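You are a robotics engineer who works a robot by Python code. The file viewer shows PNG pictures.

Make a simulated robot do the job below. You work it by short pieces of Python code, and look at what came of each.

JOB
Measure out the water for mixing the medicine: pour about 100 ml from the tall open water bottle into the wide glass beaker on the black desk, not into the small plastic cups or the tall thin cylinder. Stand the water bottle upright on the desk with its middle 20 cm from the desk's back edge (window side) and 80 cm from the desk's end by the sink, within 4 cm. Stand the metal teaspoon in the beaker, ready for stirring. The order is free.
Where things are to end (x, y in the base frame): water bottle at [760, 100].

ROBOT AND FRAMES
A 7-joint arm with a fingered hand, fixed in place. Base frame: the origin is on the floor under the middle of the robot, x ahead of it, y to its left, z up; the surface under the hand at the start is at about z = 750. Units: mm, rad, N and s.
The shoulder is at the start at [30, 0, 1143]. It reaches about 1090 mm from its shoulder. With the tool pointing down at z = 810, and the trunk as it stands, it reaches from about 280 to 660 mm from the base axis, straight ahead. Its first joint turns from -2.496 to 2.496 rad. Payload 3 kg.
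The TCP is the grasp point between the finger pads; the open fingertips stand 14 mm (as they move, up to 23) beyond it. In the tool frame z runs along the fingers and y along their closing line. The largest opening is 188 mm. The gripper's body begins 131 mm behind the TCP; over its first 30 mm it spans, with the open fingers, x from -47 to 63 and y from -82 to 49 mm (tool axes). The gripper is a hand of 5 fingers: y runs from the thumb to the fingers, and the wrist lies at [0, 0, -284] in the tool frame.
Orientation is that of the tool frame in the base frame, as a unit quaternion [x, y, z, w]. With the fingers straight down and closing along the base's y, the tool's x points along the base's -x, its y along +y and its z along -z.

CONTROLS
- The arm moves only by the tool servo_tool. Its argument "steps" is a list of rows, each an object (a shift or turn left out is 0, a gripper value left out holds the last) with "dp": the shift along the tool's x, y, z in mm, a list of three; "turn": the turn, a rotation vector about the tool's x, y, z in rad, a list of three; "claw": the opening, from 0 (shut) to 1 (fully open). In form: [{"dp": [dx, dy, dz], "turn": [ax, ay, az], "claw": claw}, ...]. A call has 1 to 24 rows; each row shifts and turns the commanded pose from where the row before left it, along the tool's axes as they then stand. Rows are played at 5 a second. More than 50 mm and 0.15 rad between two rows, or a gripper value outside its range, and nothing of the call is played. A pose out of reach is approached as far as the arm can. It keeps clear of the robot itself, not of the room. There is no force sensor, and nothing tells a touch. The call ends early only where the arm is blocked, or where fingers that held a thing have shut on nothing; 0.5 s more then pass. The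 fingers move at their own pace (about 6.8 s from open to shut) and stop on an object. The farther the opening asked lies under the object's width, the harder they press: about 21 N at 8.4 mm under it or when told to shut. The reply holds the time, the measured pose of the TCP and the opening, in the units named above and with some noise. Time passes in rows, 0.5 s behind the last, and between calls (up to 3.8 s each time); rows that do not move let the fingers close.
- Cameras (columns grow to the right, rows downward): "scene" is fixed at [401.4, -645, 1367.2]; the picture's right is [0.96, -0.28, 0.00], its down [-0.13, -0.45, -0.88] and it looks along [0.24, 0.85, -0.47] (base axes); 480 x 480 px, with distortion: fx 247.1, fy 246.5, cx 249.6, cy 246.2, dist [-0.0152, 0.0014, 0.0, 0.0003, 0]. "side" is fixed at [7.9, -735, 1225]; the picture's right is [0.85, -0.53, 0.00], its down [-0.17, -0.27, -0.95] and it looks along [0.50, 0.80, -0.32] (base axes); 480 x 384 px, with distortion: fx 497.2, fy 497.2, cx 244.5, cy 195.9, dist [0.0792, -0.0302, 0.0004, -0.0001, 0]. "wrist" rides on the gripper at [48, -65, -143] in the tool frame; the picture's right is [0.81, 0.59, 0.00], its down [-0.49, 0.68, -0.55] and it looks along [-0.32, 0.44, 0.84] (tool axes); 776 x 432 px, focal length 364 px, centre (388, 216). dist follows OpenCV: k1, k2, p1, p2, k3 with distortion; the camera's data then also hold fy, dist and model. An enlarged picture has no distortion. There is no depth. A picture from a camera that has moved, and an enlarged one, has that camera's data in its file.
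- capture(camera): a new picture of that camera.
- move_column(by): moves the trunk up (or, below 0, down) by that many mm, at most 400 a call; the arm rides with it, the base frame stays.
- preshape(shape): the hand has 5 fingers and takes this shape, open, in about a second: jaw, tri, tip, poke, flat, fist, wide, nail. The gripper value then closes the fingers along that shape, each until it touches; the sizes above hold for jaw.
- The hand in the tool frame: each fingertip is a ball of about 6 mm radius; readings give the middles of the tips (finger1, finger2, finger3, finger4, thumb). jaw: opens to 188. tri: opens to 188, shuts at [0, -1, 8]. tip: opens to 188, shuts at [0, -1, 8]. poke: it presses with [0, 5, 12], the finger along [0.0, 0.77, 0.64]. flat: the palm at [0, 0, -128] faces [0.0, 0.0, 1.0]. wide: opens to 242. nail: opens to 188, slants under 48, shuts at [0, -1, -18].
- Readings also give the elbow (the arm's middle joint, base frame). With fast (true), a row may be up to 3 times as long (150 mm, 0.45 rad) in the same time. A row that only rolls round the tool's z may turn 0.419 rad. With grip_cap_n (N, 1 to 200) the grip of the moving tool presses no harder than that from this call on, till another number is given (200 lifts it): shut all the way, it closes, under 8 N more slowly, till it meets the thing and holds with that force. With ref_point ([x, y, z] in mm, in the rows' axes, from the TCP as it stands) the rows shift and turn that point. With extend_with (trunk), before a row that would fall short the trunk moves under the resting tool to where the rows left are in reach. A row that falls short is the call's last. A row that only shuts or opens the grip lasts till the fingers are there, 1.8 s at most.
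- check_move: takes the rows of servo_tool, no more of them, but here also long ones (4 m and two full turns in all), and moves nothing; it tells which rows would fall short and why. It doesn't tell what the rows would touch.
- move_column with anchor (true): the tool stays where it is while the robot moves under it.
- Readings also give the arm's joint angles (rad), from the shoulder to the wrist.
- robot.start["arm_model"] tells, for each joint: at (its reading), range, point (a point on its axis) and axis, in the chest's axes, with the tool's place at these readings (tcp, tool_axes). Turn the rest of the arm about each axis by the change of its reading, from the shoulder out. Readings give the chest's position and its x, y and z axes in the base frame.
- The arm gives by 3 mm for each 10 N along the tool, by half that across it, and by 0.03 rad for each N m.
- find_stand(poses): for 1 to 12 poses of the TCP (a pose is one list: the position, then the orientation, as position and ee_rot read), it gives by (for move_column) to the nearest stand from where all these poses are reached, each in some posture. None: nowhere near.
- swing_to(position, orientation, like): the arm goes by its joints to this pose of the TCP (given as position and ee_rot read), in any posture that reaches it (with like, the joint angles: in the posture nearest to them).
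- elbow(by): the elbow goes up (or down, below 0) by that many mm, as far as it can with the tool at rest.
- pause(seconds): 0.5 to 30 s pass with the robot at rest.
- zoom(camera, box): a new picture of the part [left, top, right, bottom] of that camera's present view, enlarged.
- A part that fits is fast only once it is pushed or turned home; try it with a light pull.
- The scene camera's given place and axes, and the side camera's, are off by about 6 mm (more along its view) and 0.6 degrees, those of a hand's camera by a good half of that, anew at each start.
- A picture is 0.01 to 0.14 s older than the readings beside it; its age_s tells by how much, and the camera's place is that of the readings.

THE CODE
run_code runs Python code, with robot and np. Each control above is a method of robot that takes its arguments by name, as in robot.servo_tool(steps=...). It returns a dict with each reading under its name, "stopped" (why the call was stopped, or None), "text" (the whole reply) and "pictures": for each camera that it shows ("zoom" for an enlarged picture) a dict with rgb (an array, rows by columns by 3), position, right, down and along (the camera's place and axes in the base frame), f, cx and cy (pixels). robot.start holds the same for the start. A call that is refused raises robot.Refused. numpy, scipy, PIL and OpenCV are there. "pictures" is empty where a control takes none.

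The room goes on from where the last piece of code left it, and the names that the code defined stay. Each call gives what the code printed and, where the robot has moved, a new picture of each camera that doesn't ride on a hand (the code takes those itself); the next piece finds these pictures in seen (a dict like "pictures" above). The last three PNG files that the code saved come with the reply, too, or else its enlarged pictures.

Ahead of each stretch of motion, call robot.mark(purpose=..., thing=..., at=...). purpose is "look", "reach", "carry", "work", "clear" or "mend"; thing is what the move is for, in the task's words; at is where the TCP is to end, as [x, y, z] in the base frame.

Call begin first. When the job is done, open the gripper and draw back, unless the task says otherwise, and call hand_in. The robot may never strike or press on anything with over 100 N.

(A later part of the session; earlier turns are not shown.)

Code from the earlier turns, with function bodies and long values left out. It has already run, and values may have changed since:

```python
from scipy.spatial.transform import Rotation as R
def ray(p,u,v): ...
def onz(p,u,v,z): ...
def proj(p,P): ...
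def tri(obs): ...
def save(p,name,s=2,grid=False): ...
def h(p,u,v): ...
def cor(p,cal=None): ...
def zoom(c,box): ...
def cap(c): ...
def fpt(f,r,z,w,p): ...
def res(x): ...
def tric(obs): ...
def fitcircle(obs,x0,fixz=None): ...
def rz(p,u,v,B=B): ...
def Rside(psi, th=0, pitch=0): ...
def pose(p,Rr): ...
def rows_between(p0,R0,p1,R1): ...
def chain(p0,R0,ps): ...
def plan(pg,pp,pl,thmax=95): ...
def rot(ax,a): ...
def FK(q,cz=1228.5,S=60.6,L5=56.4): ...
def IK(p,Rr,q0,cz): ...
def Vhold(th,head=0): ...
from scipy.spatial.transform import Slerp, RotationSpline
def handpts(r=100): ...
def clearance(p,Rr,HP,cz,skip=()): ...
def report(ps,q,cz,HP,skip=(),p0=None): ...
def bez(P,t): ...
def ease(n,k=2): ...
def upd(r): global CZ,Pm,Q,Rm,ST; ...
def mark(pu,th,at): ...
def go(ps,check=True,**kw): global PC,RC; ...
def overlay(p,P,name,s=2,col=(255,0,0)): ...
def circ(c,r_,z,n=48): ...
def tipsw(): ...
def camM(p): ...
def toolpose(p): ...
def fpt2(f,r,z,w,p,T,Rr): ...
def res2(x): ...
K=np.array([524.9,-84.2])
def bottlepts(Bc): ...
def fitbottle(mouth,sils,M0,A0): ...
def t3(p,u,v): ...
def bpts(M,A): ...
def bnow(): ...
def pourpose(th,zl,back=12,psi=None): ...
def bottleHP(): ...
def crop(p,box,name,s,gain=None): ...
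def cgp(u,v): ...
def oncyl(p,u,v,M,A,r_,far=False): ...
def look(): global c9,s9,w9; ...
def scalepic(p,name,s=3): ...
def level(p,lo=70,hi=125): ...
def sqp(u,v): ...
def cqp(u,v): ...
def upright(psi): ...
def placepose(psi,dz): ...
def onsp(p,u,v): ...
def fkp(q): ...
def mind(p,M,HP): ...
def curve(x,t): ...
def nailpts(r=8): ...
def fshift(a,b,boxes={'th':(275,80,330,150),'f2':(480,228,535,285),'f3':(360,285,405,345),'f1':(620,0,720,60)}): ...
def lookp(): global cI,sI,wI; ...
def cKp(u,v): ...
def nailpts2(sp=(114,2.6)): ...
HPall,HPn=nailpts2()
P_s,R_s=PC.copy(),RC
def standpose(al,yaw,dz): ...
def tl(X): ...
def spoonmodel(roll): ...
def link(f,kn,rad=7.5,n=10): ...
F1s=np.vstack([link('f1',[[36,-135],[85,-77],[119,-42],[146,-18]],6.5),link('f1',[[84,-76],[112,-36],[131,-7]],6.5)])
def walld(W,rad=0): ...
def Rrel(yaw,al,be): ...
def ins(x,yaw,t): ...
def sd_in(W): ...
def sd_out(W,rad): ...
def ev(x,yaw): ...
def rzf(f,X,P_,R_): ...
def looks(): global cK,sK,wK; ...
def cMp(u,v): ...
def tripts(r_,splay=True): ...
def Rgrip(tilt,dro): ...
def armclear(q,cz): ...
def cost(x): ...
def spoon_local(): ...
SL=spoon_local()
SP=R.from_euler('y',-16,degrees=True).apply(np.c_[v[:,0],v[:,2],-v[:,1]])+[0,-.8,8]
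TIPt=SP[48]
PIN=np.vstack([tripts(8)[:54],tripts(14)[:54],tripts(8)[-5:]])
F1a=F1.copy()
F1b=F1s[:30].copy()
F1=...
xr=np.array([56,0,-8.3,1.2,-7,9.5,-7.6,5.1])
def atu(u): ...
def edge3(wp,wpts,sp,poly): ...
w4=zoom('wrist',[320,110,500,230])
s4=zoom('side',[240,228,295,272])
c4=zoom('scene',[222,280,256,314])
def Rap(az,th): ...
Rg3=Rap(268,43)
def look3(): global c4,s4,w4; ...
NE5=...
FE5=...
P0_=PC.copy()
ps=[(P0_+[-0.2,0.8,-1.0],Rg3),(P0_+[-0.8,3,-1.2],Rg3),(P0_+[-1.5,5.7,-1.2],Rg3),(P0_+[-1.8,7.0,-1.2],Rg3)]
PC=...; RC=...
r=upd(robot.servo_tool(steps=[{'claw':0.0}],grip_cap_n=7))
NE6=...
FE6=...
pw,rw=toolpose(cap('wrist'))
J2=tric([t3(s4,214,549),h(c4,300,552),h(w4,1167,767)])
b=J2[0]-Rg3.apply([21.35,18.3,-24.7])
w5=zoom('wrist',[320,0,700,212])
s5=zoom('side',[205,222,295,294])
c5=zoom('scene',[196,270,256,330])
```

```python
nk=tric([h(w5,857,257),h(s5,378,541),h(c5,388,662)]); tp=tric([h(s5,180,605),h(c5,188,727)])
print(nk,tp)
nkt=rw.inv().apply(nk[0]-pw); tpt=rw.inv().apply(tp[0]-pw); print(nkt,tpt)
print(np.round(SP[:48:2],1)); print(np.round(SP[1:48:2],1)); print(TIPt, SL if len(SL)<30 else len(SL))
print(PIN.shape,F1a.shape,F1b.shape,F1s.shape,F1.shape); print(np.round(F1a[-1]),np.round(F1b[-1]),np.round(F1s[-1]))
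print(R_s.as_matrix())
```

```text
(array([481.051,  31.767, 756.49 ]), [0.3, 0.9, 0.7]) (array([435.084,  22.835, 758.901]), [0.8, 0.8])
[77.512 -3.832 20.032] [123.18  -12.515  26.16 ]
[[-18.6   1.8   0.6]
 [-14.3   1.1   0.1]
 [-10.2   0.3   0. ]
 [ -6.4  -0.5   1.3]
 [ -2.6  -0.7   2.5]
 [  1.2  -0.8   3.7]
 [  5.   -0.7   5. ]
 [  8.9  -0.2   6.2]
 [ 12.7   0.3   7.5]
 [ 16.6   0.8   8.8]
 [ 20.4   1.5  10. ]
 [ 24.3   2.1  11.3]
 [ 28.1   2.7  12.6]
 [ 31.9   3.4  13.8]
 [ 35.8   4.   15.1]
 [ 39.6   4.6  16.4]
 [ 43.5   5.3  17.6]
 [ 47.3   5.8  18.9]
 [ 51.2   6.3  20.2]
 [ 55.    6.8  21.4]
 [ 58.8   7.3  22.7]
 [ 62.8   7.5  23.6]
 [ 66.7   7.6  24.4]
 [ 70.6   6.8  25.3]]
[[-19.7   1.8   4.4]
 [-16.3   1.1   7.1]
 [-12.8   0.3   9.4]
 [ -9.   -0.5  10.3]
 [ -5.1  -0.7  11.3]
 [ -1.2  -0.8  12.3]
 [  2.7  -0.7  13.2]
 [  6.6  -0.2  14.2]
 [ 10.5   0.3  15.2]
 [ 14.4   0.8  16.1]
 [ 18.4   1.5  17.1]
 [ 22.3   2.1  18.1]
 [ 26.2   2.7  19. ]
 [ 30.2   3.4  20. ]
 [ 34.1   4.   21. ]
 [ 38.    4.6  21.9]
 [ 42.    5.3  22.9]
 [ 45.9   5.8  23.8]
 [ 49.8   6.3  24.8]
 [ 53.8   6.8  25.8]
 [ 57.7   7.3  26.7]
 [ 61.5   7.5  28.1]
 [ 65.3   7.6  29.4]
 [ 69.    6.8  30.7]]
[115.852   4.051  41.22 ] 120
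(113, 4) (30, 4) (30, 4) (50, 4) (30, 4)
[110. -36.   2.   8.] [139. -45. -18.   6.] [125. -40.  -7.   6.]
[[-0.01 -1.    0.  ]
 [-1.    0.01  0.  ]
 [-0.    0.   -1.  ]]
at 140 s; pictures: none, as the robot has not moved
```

```python
def mkSP(g,nk_,tp_,roll=0):
    g,nk_,tp_=map(np.array,(g,nk_,tp_)); a=(nk_-g)/np.linalg.norm(nk_-g); l=np.cross(a,[0,1,0]); l/=np.linalg.norm(l); l=R.from_rotvec(a*np.radians(roll)).apply(l); n=np.cross(l,a); P=[]
    for t in np.linspace(-0.18,1,22):
        c=g+(nk_-g)*t; w_=np.interp(t,[-.18,0,1],[3,4.6,2.3]); P+=[c+l*w_,c-l*w_]
    c=(nk_+tp_)/2; b=(tp_-nk_)/2
    for k,dd in ((1,0),(.8,3.6),(.45,6)):
        for u in np.linspace(0,2*np.pi,20,endpoint=False): P.append(c+k*(b*np.cos(u)+l*15*np.sin(u))-n*dd)
    return np.array(P)
TIPt=np.array([123.7,-9.8,27.5]); SP=mkSP([0,-.5,10],[77.5,-1.5,21],TIPt,6)
def f1pts(tip,f='f1'):
    r_=np.hypot(tip[0],tip[1]); d=np.array([r_-36,tip[2]+135]); d/=np.linalg.norm(d)
    return link(f,[[36,-135],[r_+3*d[0],tip[2]+3*d[1]]],7.5,40)
F1=np.vstack([f1pts([116,-38,-1]),f1pts([110,-36,3])]); F1s=np.vstack([f1pts(t) for t in ([116,-38,-1],[127,-41,-8],[138,-45,-18])])
def pin(r_): return np.vstack([link(f,[[36,-135],[r_+50,-55],[r_+27.4,-16.7],[r_,8]],7.5,8) for f in ('f2','f3','th')]+[link(f,[[r_,8],[r_+1,16]],2,2) for f in ('f2','f3','th')])
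PIN=np.vstack([pin(6),pin(14)])
from scipy.optimize import minimize
res=[]
ZF=754.5
for yaw in (-180,-170,-160,-150,-140):
  for al in (56,60,64,68):
    for be in (-16,-8,0,8):
        def cost(y):
            x=np.r_[al,be,y[:4],(y[:2]+y[2:4])/2]; o,a,b,c=ev(x,yaw); return -min(o.min(),b)
        m=min((minimize(cost,y0,method='Nelder-Mead',options=dict(maxfev=150,initial_simplex=y0+np.vstack([np.zeros(4),6*np.eye(4)]))) for y0 in (np.array([-8,5,-8,12.]),)),key=lambda m:m.fun)
        x=np.r_[al,be,m.x,(m.x[:2]+m.x[2:])/2]; o,a,b,c=ev(x,yaw); res.append((-m.fun,yaw,x,o.min(0),a,b,c))
  break_=True
res.sort(key=lambda t:-t[0])
for t in res[:25]: print(round(t[0],1),t[1],np.round(t[2][:6],1),np.round(t[3],1),np.round(t[4:],1))
```

```text
8.4 -160 [ 68.    0.  -21.   -1.8 -20.9  -0.6] [ 8.4  8.5 10.6] [-0.9 14.1 13.4]
8.4 -170 [ 68.    0.  -20.9   2.1 -20.5   4. ] [ 8.4  8.4 10.5] [-0.9 14.2 13.4]
8.1 -160 [ 68.   -8.  -17.7   4.9 -17.5   5.4] [ 8.1  8.1 16.5] [-5.9 13.7  9.3]
8.1 -140 [ 68.   -8.  -18.3  -2.1 -18.2  -0.9] [ 8.1  8.1 16.5] [-5.9 13.7  9.3]
8.1 -180 [ 68.   -8.  -14.4  11.2 -14.5  11. ] [ 8.1  8.1 16.5] [-5.9 13.7  9.3]
8.1 -150 [ 68.   -8.  -18.2   2.2 -18.1   2.4] [ 8.1  8.1 16.5] [-5.9 13.6  9.3]
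8.1 -170 [ 68.   -8.  -15.9   8.9 -16.3   8.3] [ 8.1  8.1 16.5] [-5.9 13.8  9.3]
8.1 -140 [ 68.    0.  -20.1  -5.8 -19.9  -3.5] [ 8.1  8.1 10.5] [-0.9 14.  13.4]
8.0 -180 [ 64.    0.  -17.3  11.6 -17.6  11.1] [ 8.  8. 11.] [ 2.3 14.1 14.8]
7.9 -140 [ 64.    0.  -20.8  -1.8 -20.7  -2.8] [ 7.9  8.  11. ] [ 2.3 14.1 14.8]
7.8 -160 [ 64.    0.  -20.5   4.9 -20.5   4.5] [ 7.8  8.2 11. ] [ 2.3 14.2 14.8]
7.6 -150 [ 68.    0.  -19.1   4.6 -21.3  -4.3] [ 7.6  7.7 10.7] [-0.9 14.9 13.4]
7.5 -170 [ 64.    0.  -16.9  11.3 -19.9   7.9] [ 7.5  7.6 11. ] [ 2.3 14.7 14.8]
7.5 -150 [ 64.    0.  -21.6   0.6 -20.7   2.8] [ 7.5  7.9 10.8] [ 2.3 14.1 14.8]
7.3 -170 [ 64.   -8.  -15.3  11.4 -14.3  12.2] [ 7.3  7.3 17.4] [-2.7 13.3 10.7]
7.3 -160 [ 64.   -8.  -17.5   7.5 -16.2   9.6] [ 7.3  7.3 17.4] [-2.7 13.3 10.7]
7.3 -140 [ 64.   -8.  -18.4   1.9 -18.5   3.4] [ 7.3  7.3 17.4] [-2.7 13.3 10.7]
7.3 -180 [ 64.   -8.  -12.2  14.1 -11.9  14.6] [ 7.3  7.3 17.4] [-2.7 13.3 10.7]
6.9 -180 [ 68.    0.  -13.2  14.3 -13.5  14.2] [ 6.9  6.9 10.2] [-0.9 13.4 13.4]
6.7 -180 [ 60.    0.  -14.   15.9 -13.9  16. ] [6.7 6.7 9.9] [ 5.5 13.3 16.2]
6.7 -160 [ 60.    0.  -18.6  10.2 -18.5  10.3] [6.7 6.8 9.9] [ 5.5 13.4 16.2]
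6.7 -170 [ 60.    0.  -18.6  10.1 -16.5  13.4] [6.7 6.7 9.9] [ 5.5 13.3 16.2]
6.6 -150 [ 64.   -8.  -15.7  10.2 -18.8   6.1] [ 6.6  6.6 17.5] [-2.7 14.4 10.7]
6.5 -150 [ 60.    0.  -19.9   7.6 -20.3   6.8] [ 6.5  6.8 10. ] [ 5.5 13.6 16.2]
6.1 -180 [ 68.    8.  -15.8  14.5 -14.3  15.5] [6.1 6.1 6.1] [ 4.1 13.  17.2]
at 140 s; pictures: none, as the robot has not moved
```

```python
yaw=-160; Rr=Rrel(yaw,63,0)
T0=PC+RC.apply(TIPt); T1=np.array([455,8,785.]); S_=Slerp([0,1],R.concatenate([RC,Rr])); print(T0,(RC.inv()*Rr).magnitude())
ps=[]
for t in ease(17,3):
    tip=bez([T0,T0+[0,0,14],T0+[8,-5,14],T1],t); ps.append((tip-S_(t).apply(TIPt),S_(t)))
HPn=np.vstack([pin(6),f1pts([116,-38,-1]),f1pts([116,-38,-1],'f4'),f1pts([138,-45,-18]),f1pts([138,-45,-18],'f4'),tripts(6)[-5:]])
report(ps,Q,CZ,HPn,p0=(PC,RC))
print([clearance(e[0],e[1],np.c_[SP,np.zeros(len(SP))],CZ)[:2] for e in ps])
xr=np.array([63,0,-20.5,4.9,-20.5,4.5,-20.5,4.7])
c=robot.check_move(steps=chain(PC,RC,ps+[(ps[-1][0]+[0,0,80],Rr),ins(xr,yaw,0),ins(xr,yaw,1)])); print(c['text'])
lift=ps
```

```text
[435.283  23.687 756.613] 1.4044175880780705
Traceback (most recent call last):
  File "code88", line 5, in <module>
    tip=bez([T0,T0+[0,0,14],T0+[8,-5,14],T1],t); ps.append((tip-S_(t).apply(TIPt),S_(t)))
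                                                                ~~^^^
ValueError: Interpolation times must be within the range [0, 1], both inclusive.
at 140 s; pictures: none, as the robot has not moved
```

```python
ps=[]
for t in np.clip(ease(17,3),0,1):
    tip=bez([T0,T0+[0,0,14],T0+[8,-5,14],T1],t); ps.append((tip-S_(t).apply(TIPt),S_(t)))
HPn=np.vstack([pin(6),f1pts([116,-38,-1]),f1pts([116,-38,-1],'f4'),f1pts([138,-45,-18]),f1pts([138,-45,-18],'f4'),tripts(6)[-5:]])
report(ps,Q,CZ,HPn,p0=(PC,RC))
print([clearance(e[0],e[1],np.c_[SP,np.zeros(len(SP))],CZ)[:2] for e in ps])
xr=np.array([63,0,-20.5,4.9,-20.5,4.5,-20.5,4.7])
c=robot.check_move(steps=chain(PC,RC,ps+[(ps[-1][0]+[0,0,80],Rr),ins(xr,yaw,0),ins(xr,yaw,1)])); print(c['text'])
lift=ps
```

```text
[560.  45. 772.] 4 0.03 [-0.78  0.55  0.17  0.08 -0.69  0.53 -0.94] 0.0 [('desk', 4), ('cap', 22), ('med', 59)]
[559.  42. 780.] 8 0.06 [-0.82  0.54  0.2   0.1  -0.72  0.52 -0.88] 0.0 [('desk', 12), ('cap', 31), ('med', 65)]
[558.  37. 791.] 12 0.08 [-0.88  0.51  0.25  0.13 -0.78  0.49 -0.78] 0.0 [('desk', 22), ('cap', 44), ('beaker', 71)]
[556.  32. 804.] 14 0.10 [-0.95  0.49  0.3   0.15 -0.86  0.48 -0.65] 0.0 [('desk', 34), ('cap', 60), ('beaker', 65)]
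[553.  27. 817.] 14 0.10 [-1.02  0.47  0.35  0.18 -0.95  0.46 -0.53] 0.0 [('desk', 45), ('beaker', 60), ('cap', 75)]
[549.  22. 828.] 13 0.10 [-1.08  0.44  0.4   0.2  -1.05  0.45 -0.39] 0.0 [('desk', 46), ('beaker', 54), ('cap', 83)]
[544.  17. 840.] 13 0.10 [-1.13  0.42  0.44  0.22 -1.17  0.45 -0.24] 0.0 [('desk', 47), ('beaker', 49), ('cap', 93)]
[538.  12. 850.] 13 0.10 [-1.17  0.39  0.48  0.24 -1.29  0.45 -0.08] 0.0 [('beaker', 43), ('desk', 47), ('cap', 102)]
[532.   7. 860.] 13 0.10 [-1.19  0.36  0.51  0.26 -1.4   0.46  0.08] 0.0 [('beaker', 38), ('desk', 47), ('cap', 112)]
[525.   3. 869.] 12 0.10 [-1.19  0.34  0.53  0.29 -1.51  0.47  0.25] 0.0 [('beaker', 37), ('desk', 44), ('cap', 122)]
[517.  -2. 878.] 12 0.10 [-1.18  0.32  0.54  0.31 -1.6   0.48  0.42] 0.0 [('beaker', 38), ('desk', 42), ('cap', 133)]
[509.  -6. 885.] 12 0.10 [-1.16  0.3   0.54  0.34 -1.66  0.5   0.59] 0.0 [('desk', 39), ('beaker', 41), ('cap', 143)]
[500. -10. 892.] 12 0.10 [-1.14  0.29  0.54  0.37 -1.7   0.52  0.75] 0.0 [('desk', 37), ('beaker', 44), ('cap', 153)]
[491. -13. 899.] 12 0.10 [-1.12  0.28  0.53  0.39 -1.72  0.53  0.91] 0.0 [('desk', 35), ('beaker', 49), ('cap', 163)]
[483. -16. 903.] 10 0.08 [-1.1   0.28  0.52  0.4  -1.72  0.54  1.03] 0.0 [('desk', 33), ('beaker', 54), ('cap', 171)]
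[477. -18. 906.] 6 0.06 [-1.09  0.28  0.51  0.41 -1.72  0.55  1.12] 0.0 [('desk', 32), ('beaker', 57), ('cap', 176)]
[475. -19. 908.] 3 0.03 [-1.08  0.28  0.49  0.42 -1.7   0.55  1.16] 0.0 [('desk', 32), ('beaker', 59), ('cap', 179)]
[[('desk', -3), ('beaker', 80)], [('desk', 0), ('beaker', 78)], [('desk', 4), ('beaker', 75)], [('desk', 7), ('beaker', 71)], [('desk', 10), ('beaker', 66)], [('desk', 13), ('beaker', 61)], [('desk', 15), ('beaker', 56)], [('desk', 17), ('beaker', 50)], [('desk', 19), ('beaker', 45)], [('desk', 21), ('beaker', 42)], [('desk', 22), ('beaker', 41)], [('desk', 24), ('beaker', 42)], [('desk', 26), ('beaker', 44)], [('desk', 29), ('beaker', 47)], [('desk', 31), ('beaker', 49)], [('desk', 33), ('beaker', 51)], [('desk', 34), ('beaker', 51)]]
every row is in reach
fingertips at the last pose, as now bent (base frame): [[470.0, -66.0, 773.0], [530.0, -109.0, 869.0], [532.0, -111.0, 878.0], [505.0, -166.0, 982.0], [521.0, -114.0, 873.0]]
at 140 s; pictures: scene, side
```

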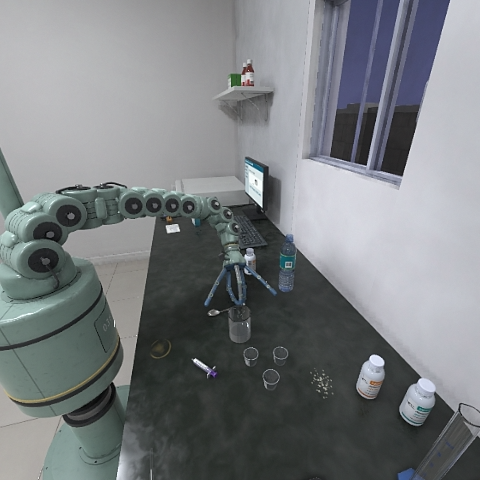

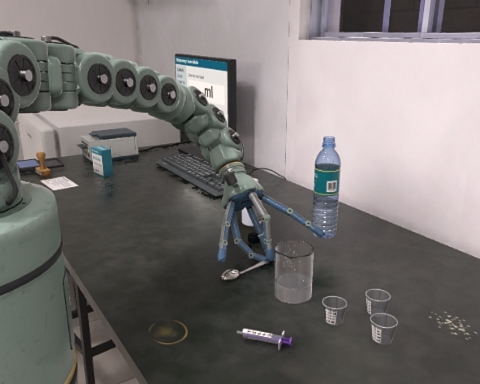

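```python
mark('carry','metal teaspoon',ins(xr,yaw,1)[0])
r=go(lift,grip_cap_n=8.5)
if r is not None and r['stopped']: PC,RC=Pm.copy(),Rm
w7=zoom('wrist',[320,0,700,212]); save(w7,'a.png',2)
s7=zoom('side',[195,185,335,297]); overlay(s7,RC.apply(SP)+PC,'b.png',3)
c7=zoom('scene',[185,245,270,330]); overlay(c7,RC.apply(SP)+PC,'c.png',2)
```

```text
t 144.2 stopped None pos [473.3 -15.7 907.4] w 0.1 q [-1.098  0.281  0.508  0.417 -1.716  0.552  1.161] 
 tips [[102.7, -32.8, 4.6], [3.5, 5.1, 8.2], [-4.0, 6.0, 8.7], [-102.8, -32.4, 5.0], [0.4, -5.1, 6.6]]
 err [-1.471  2.894 -0.302] [-0.182 -0.003 -0.053]
at 144 s; pictures: scene, side, a.png, b.png, c.png
```

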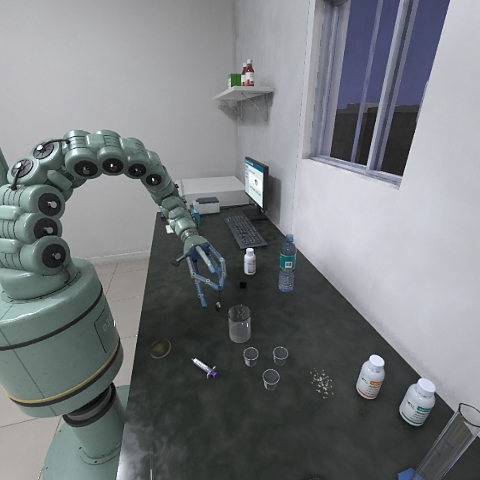

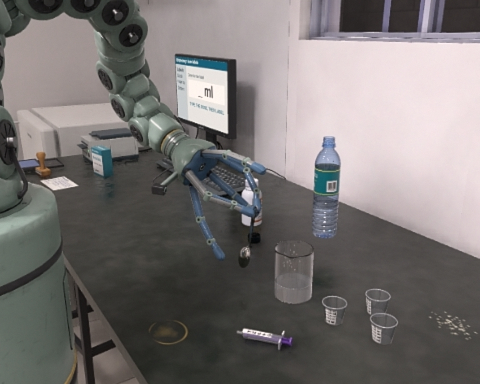

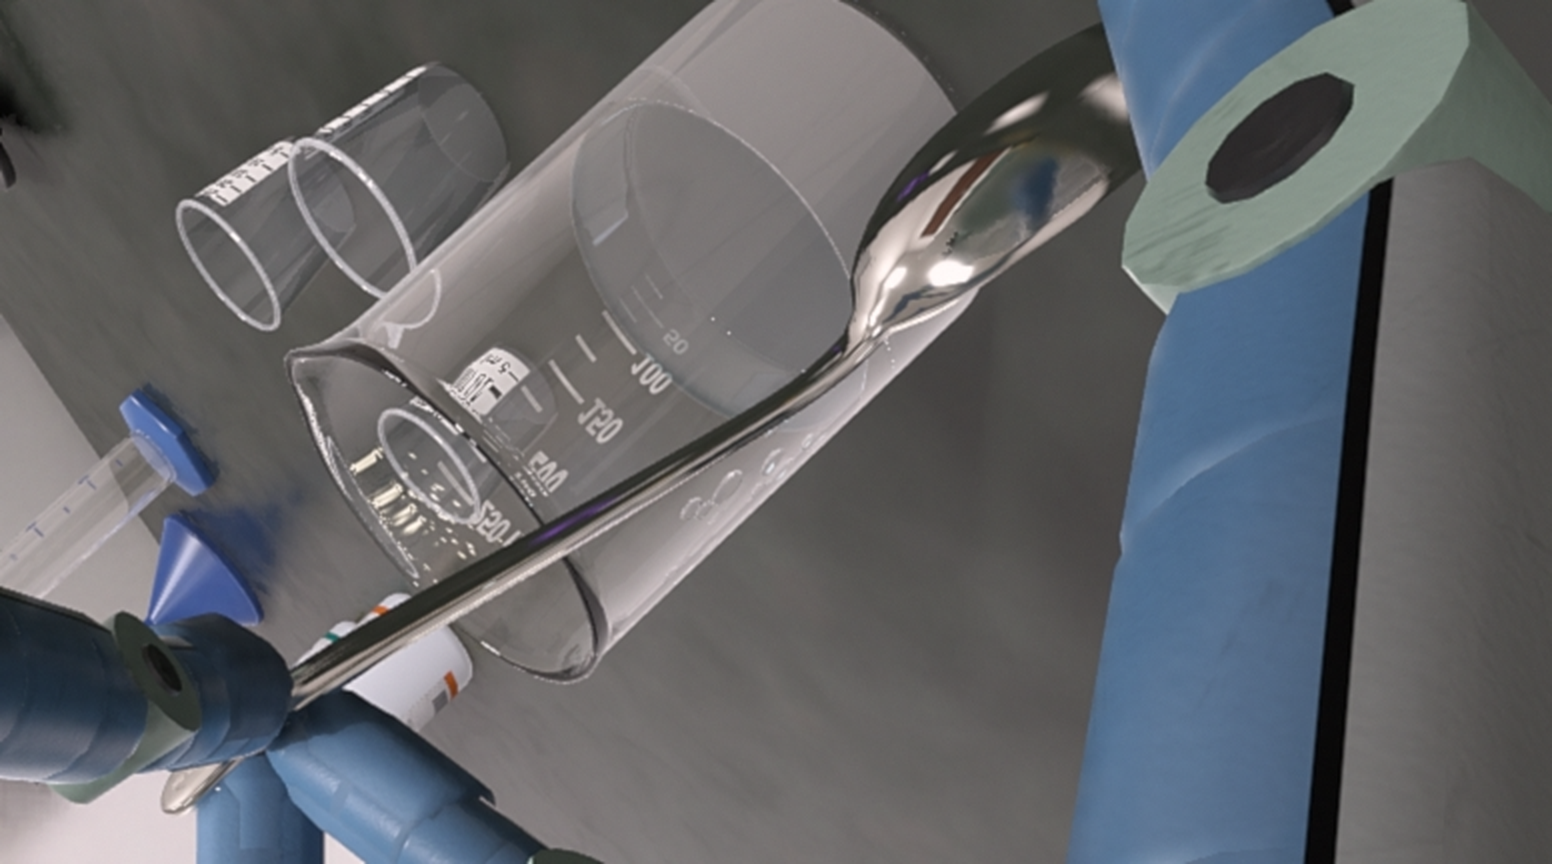

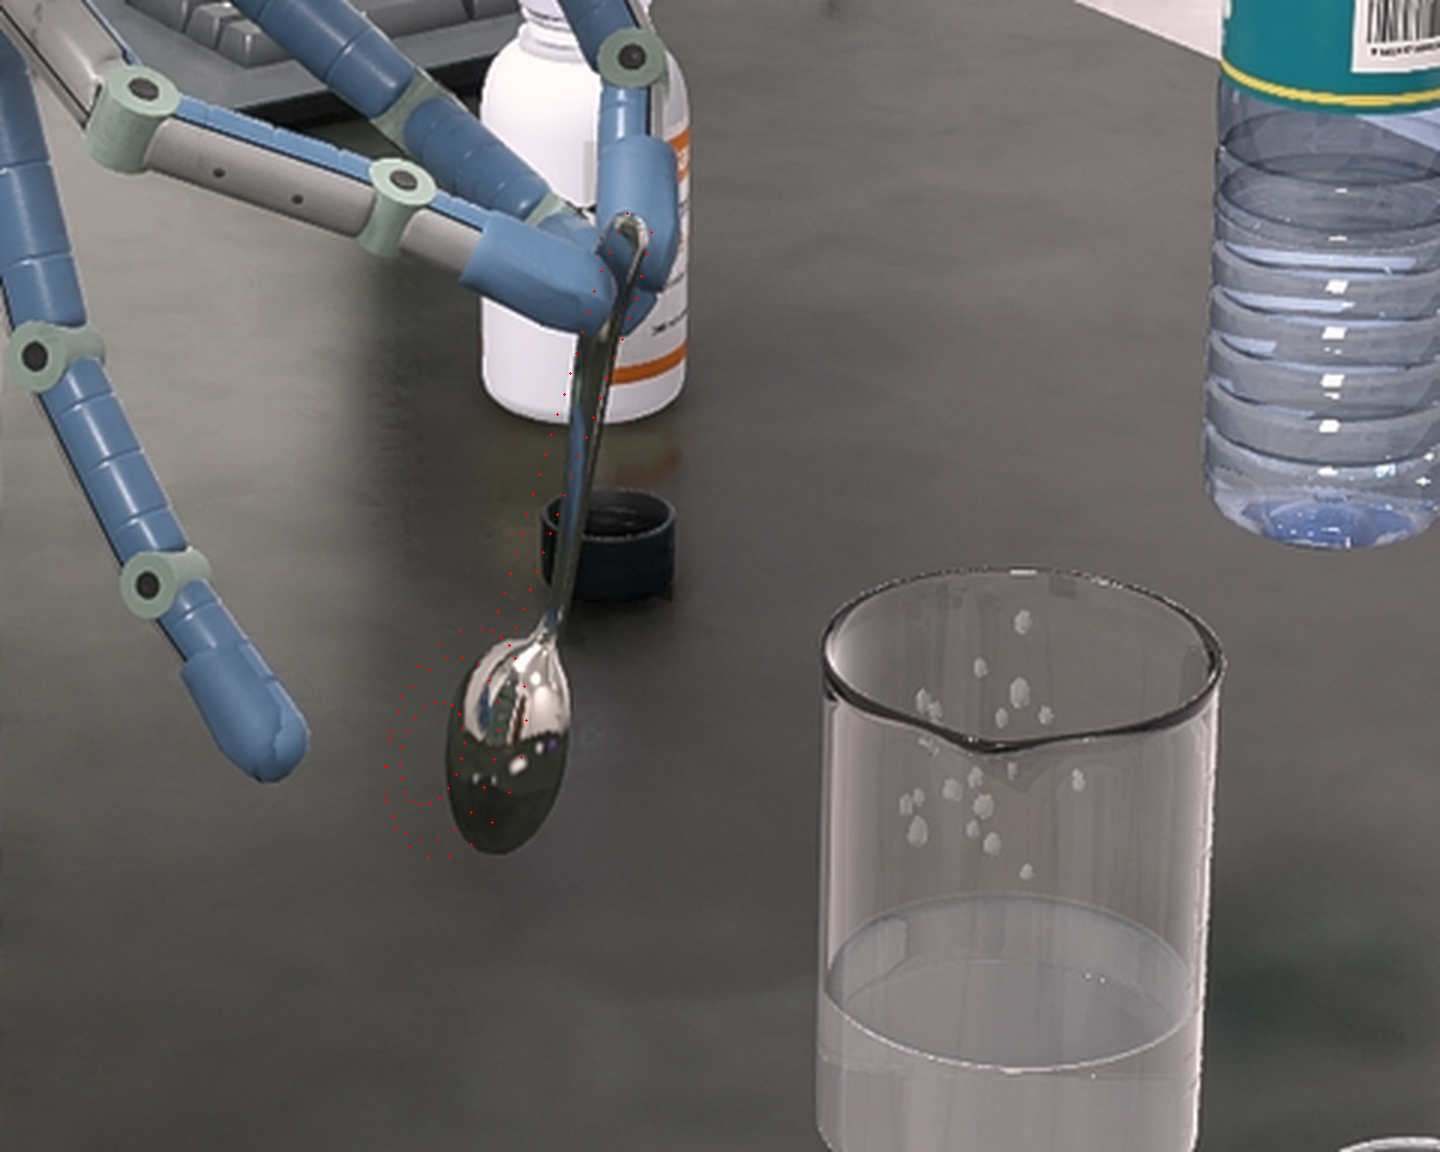

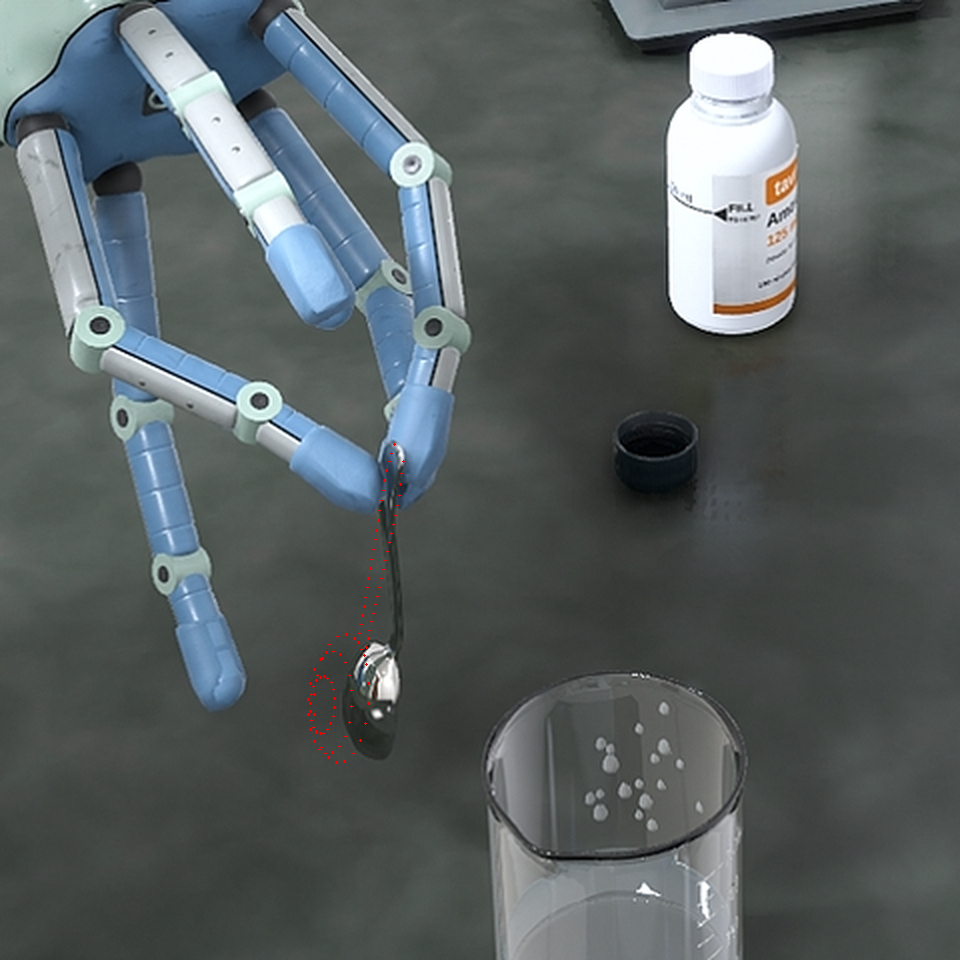

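```python
pw,rw=toolpose(cap('wrist')); print(pw-PC)
nk=tric([h(w7,860,340),t3(s7,545,637),h(c7,394,652)]); tp=tric([t3(s7,497,852),h(c7,377,757)]); en=tric([h(w7,170,805),t3(s7,630,216),h(c7,396,442)]); f1=tric([t3(s7,280,742),h(c7,227,687)])
for n,v in (('neck',nk),('tip',tp),('end',en),('f1',f1)): print(n,v,RC.inv().apply(v[0]-PC),rw.inv().apply(v[0]-pw))
nkt=rw.inv().apply(nk[0]-pw); TIPt=rw.inv().apply(tp[0]-pw); ent=rw.inv().apply(en[0]-pw)
SP=mkSP(ent+(nkt-ent)*0.153,nkt,TIPt,0)
F1=f1pts([102.7,-32.8,4.6])
overlay(s7,np.vstack([rw.apply(SP)+pw,rw.apply(F1[:,:3])+pw,circ(K,35.2,844.8)]),'b.png',3); overlay(c7,np.vstack([rw.apply(SP)+pw,rw.apply(F1[:,:3])+pw,circ(K,35.2,844.8)]),'c.png',2)
w8=zoom('wrist',[320,110,500,230]); save(w8,'a.png',2)
```

```text
[ 0.128  2.38  -2.092]
neck (array([477.357,  -3.58 , 826.555]), [0.2, 0.6, 0.5]) [78.341  7.432 24.99 ] [75.546  6.547 25.794]
tip (array([470.605,   2.225, 782.472]), [0.1, 0.1]) [121.123   2.996  38.125] [118.367   2.127  38.807]
end (array([479.422, -26.549, 915.855]), [0.9, 0.7, 0.7]) [-11.372   1.74    4.362] [-14.222   0.819   5.414]
f1 (array([429.353,  10.772, 812.12 ]), [0.1, 0.1]) [104.596 -33.064   5.257] [101.765 -33.93    5.974]
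at 144 s; pictures: b.png, c.png, a.png
```

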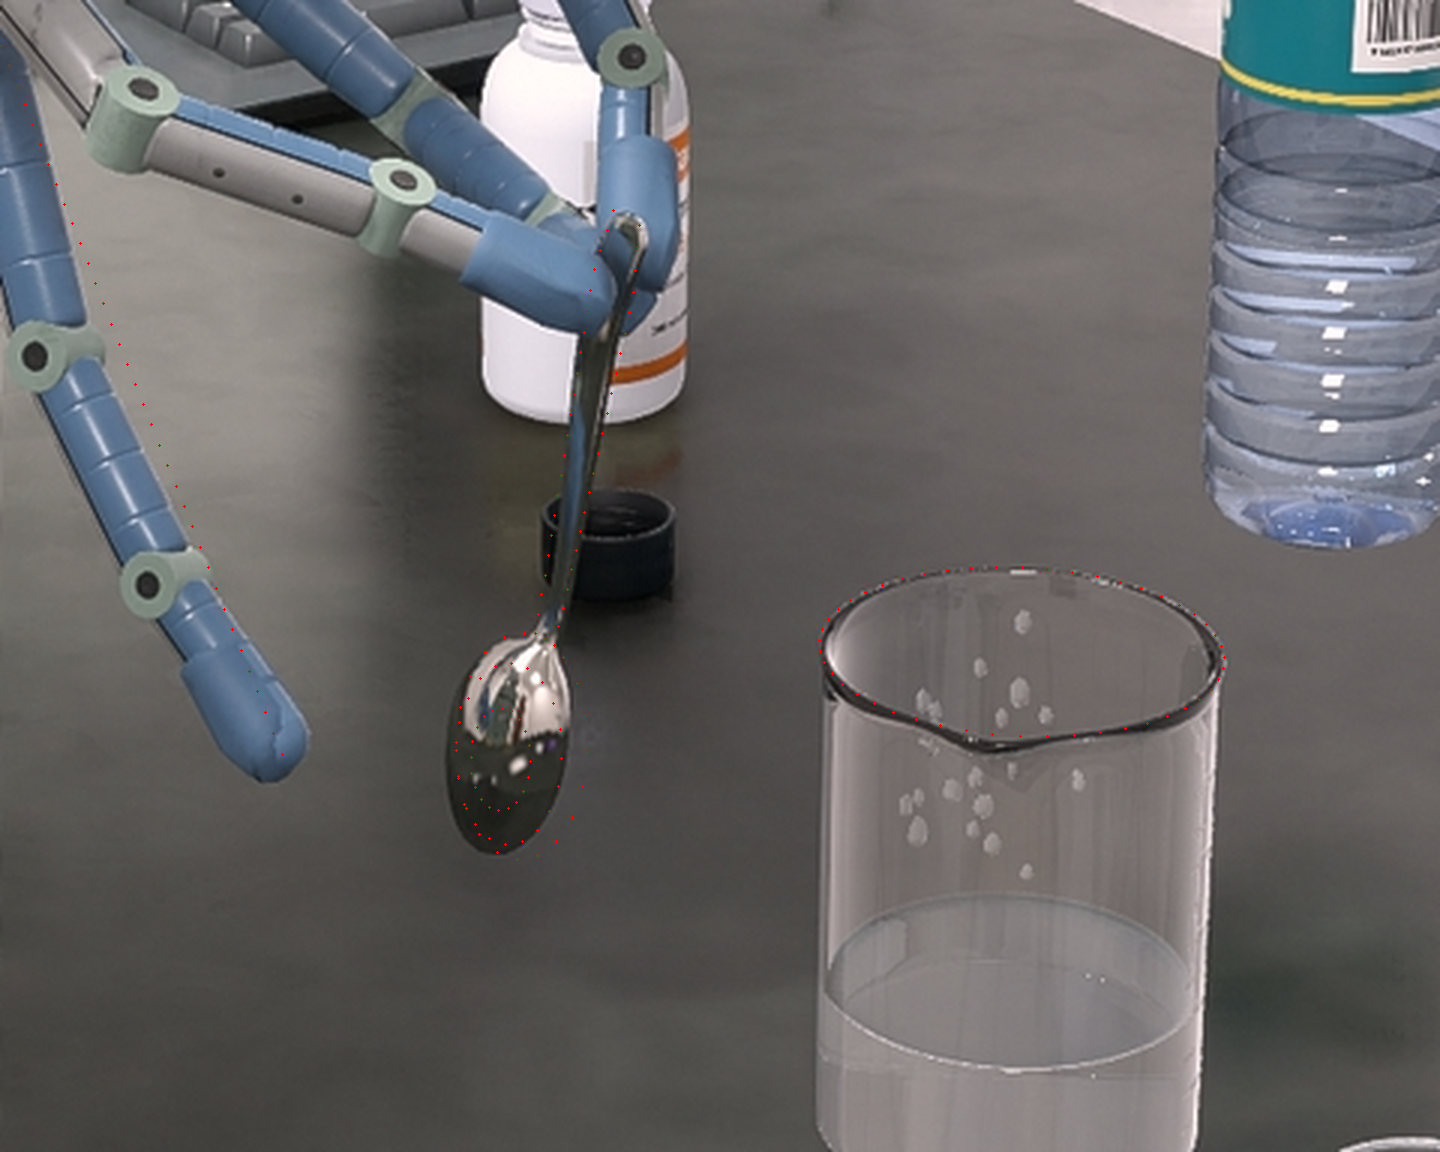

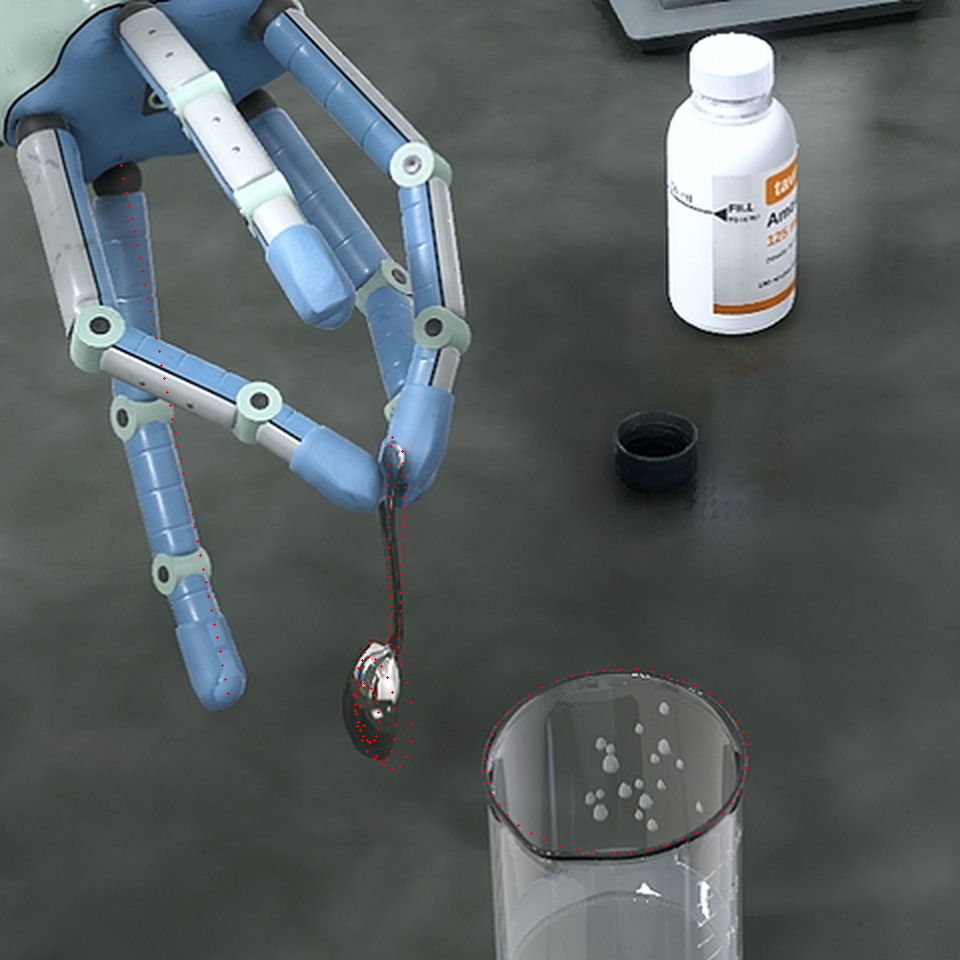

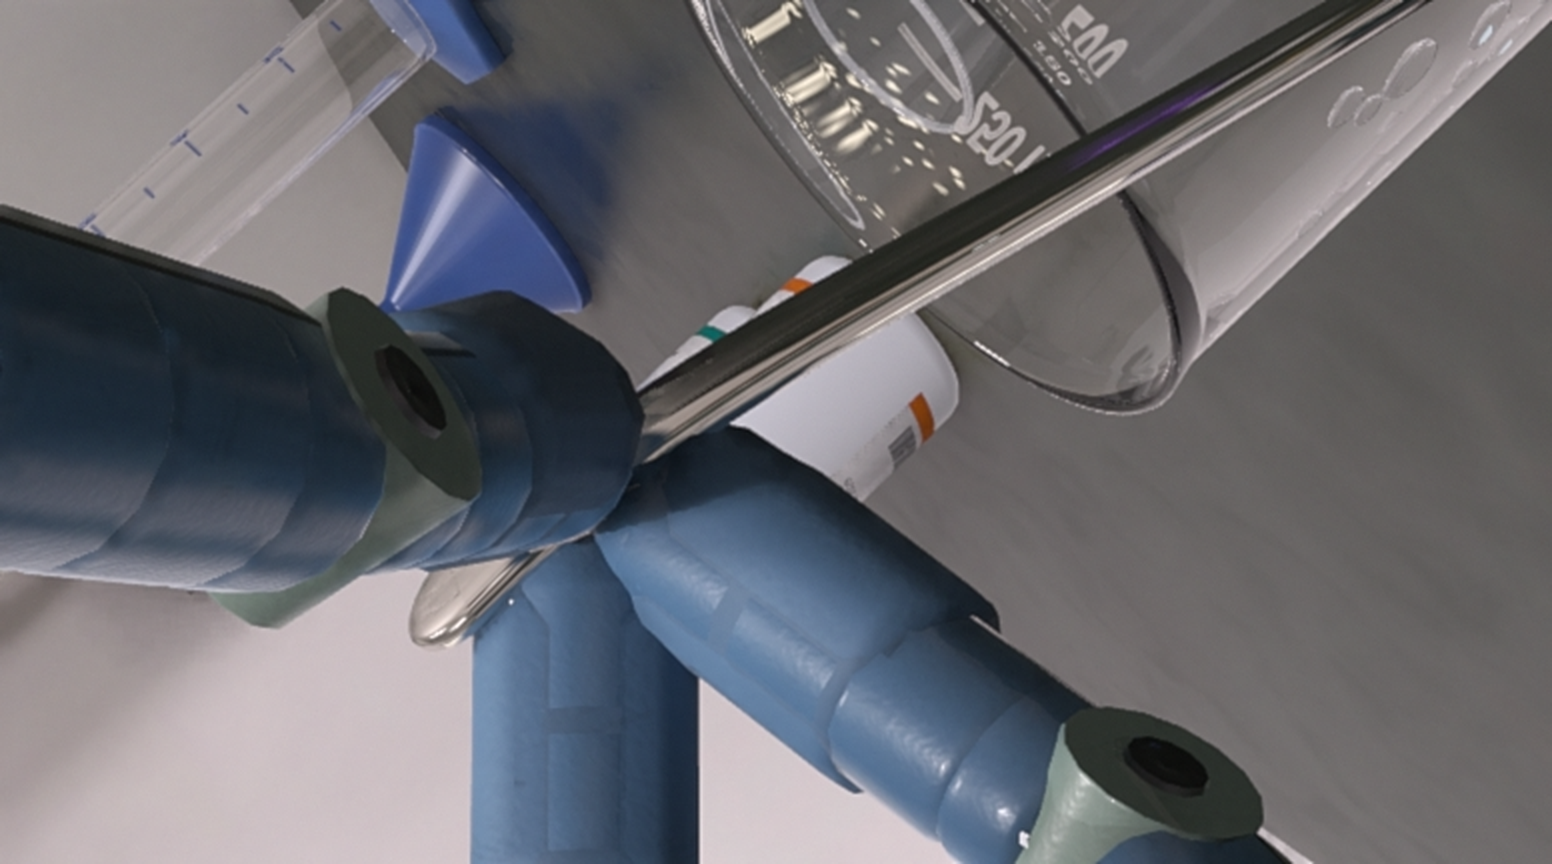

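```python
TIPt=np.array([119,1.5,38.5]); SP=mkSP([0,0.5,9.5],[76,6,25.8],TIPt,0)
F1=np.vstack([f1pts([102.7,-32.8,4.6])[-6:],link('f1',[[36,-135],[80,-73],[98,-30],[108,4.6]],7.5,10),link('f1',[[36,-135],[80,-73],[95,-28],[100,10]],7.5,10)])
F1s=np.vstack([F1]+[f1pts(t) for t in ([116,-38,-1],[127,-41,-8],[138,-45,-18])])
ZF=754.5; res=[]
for al in (54,57,60,63,66):
    for be in (-8,-4,0,4):
        def cost(y):
            x=np.r_[al,be,y[:4],(y[:2]+y[2:4])/2]; o,a,b,c=ev(x,yaw); return -min(o.min(),b)
        y0=np.array([-12,3,-12,5.]); m=minimize(cost,y0,method='Nelder-Mead',options=dict(maxfev=250,initial_simplex=y0+np.vstack([np.zeros(4),5*np.eye(4)])))
        x=np.r_[al,be,m.x,(m.x[:2]+m.x[2:])/2]; o,a,b,c=ev(x,yaw); res.append((-m.fun,yaw,x,o.min(0),a,b,c))
res.sort(key=lambda t:-t[0])
for t in res: print(round(t[0],1),t[1],np.round(t[2][:6],1),np.round(t[3],1),np.round(t[4:],1))
```

```text
10.2 -160 [ 66.    0.  -17.1  -2.5 -17.   -2.3] [10.2 10.2 11.4] [ 0.9 11.2 24.6]
10.1 -160 [ 66.   -4.  -14.6   1.9 -14.5   2. ] [10.1 10.1 13.6] [-2.4 11.1 22. ]
9.6 -160 [ 63.    0.  -16.8   2.3 -17.    1.5] [ 9.6  9.6 12.5] [ 3.9 10.7 25.7]
9.3 -160 [ 66.   -8.  -12.5   2.4 -11.4   5.9] [ 9.3  9.3 15. ] [-5.7 10.3 19.4]
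9.3 -160 [ 63.    4.  -19.   -0.3 -19.1  -1.9] [9.3 9.3 9.5] [ 7.2 10.3 28.1]
9.1 -160 [ 63.   -4.  -13.8   5.8 -13.8   5.8] [ 9.1  9.1 14.6] [ 0.7 10.1 23.2]
8.9 -160 [ 60.    0.  -16.8   4.9 -16.6   5.1] [ 8.9  8.9 13.2] [ 7.   9.9 26.7]
8.8 -160 [ 60.    4.  -19.1   2.2 -19.1   2.3] [8.8 8.8 9.9] [10.2  9.8 29.1]
8.6 -160 [ 63.   -8.  -14.2   4.5 -11.    8.3] [ 8.6  8.6 16.4] [-2.6  9.6 20.5]
8.6 -160 [ 66.    4.  -15.5   7.4 -19.8  -4.7] [8.6 8.8 8.6] [ 4.2 11.6 26.9]
8.5 -160 [ 60.   -4.  -14.4   6.3 -13.7   7.9] [ 8.5  8.5 15.7] [ 3.7  9.5 24.2]
7.8 -160 [ 60.   -8.  -13.2   1.3 -10.5  10.9] [ 7.8  7.8 16.2] [ 0.3  8.8 21.6]
7.8 -160 [ 57.    0.  -15.8   8.9 -15.8   8.9] [ 7.8  7.8 12.6] [10.   8.8 27.7]
7.8 -160 [ 57.    4.  -18.5   5.8 -18.4   6.6] [7.8 7.8 9.9] [13.2  8.8 30.1]
7.4 -160 [ 57.   -4.  -14.9   6.7 -12.9  11.4] [ 7.4  7.4 13.4] [ 6.7  8.4 25.2]
6.7 -160 [ 57.   -8.  -13.    0.1  -9.6  14. ] [ 6.7  6.7 13.6] [ 3.3  7.7 22.5]
6.4 -160 [ 54.    4.  -17.4  10.7 -17.3  10.7] [6.4 6.4 8.5] [16.2  7.4 31. ]
6.4 -160 [ 54.    0.  -16.2   5.6 -14.7  12.6] [6.4 6.4 9.7] [12.9  7.4 28.6]
6.1 -160 [ 54.   -4.  -14.1   4.1 -11.8  14.8] [ 6.1  6.1 10.5] [ 9.6  7.1 26.1]
5.6 -160 [ 54.   -8.  -13.9  -1.   -8.7  17. ] [ 5.6  5.6 10.6] [ 6.3  6.6 23.4]
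at 144 s; pictures: none, as the robot has not moved
```

```python
xr=np.array([63,0,-16.9,2,-16.9,2,-16.9,2.])
T0=PC+RC.apply(TIPt); T1=np.r_[K+xr[2:4],851]-[0,1.5,0]
cp=[T0,T0+[0,0,85],T1+[-14,32,62],T1+[0,0,30],T1]
tt=np.linspace(0,1,400); B_=np.array([bez(cp,t) for t in tt]); L_=np.r_[0,np.cumsum(np.linalg.norm(np.diff(B_,axis=0),axis=1))]
ps=[(bez(cp,np.interp(u*L_[-1],L_,tt))-RC.apply(TIPt),RC) for u in np.clip(ease(15,3),0,1)]
cl=[(round(walld(e[1].apply(SP)+e[0]).min()),round(walld(e[1].apply(F1s[:,:3])+e[0],7.5).min())) for e in ps]; print(L_[-1],cl)
if min(min(c) for c in cl)>=10:
    r=go(ps)
    if r is not None and r['stopped']: PC,RC=Pm.copy(),Rm
    looks()
```

```text
178.4236396073036 [(46, 83), (46, 83), (45, 81), (42, 79), (39, 78), (38, 78), (37, 78), (37, 78), (38, 77), (38, 73), (36, 64), (30, 52), (23, 41), (18, 35), (16, 32)]
t 147.6 stopped None pos [ 511.3 -101.2  973.4] w 0.1 q [-0.763  0.218  0.424  0.463 -1.787  0.55   1.033] 
 tips [[102.7, -32.8, 4.6], [3.5, 5.1, 8.2], [-4.0, 6.0, 8.7], [-102.8, -32.4, 5.0], [0.4, -5.1, 6.6]]
 err [-1.845  1.597 -1.108] [-0.196  0.08   0.083]
cam pose err [-1.688  2.006 -0.934]
at 148 s; pictures: scene, side, a.png, b.png, c.png
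```

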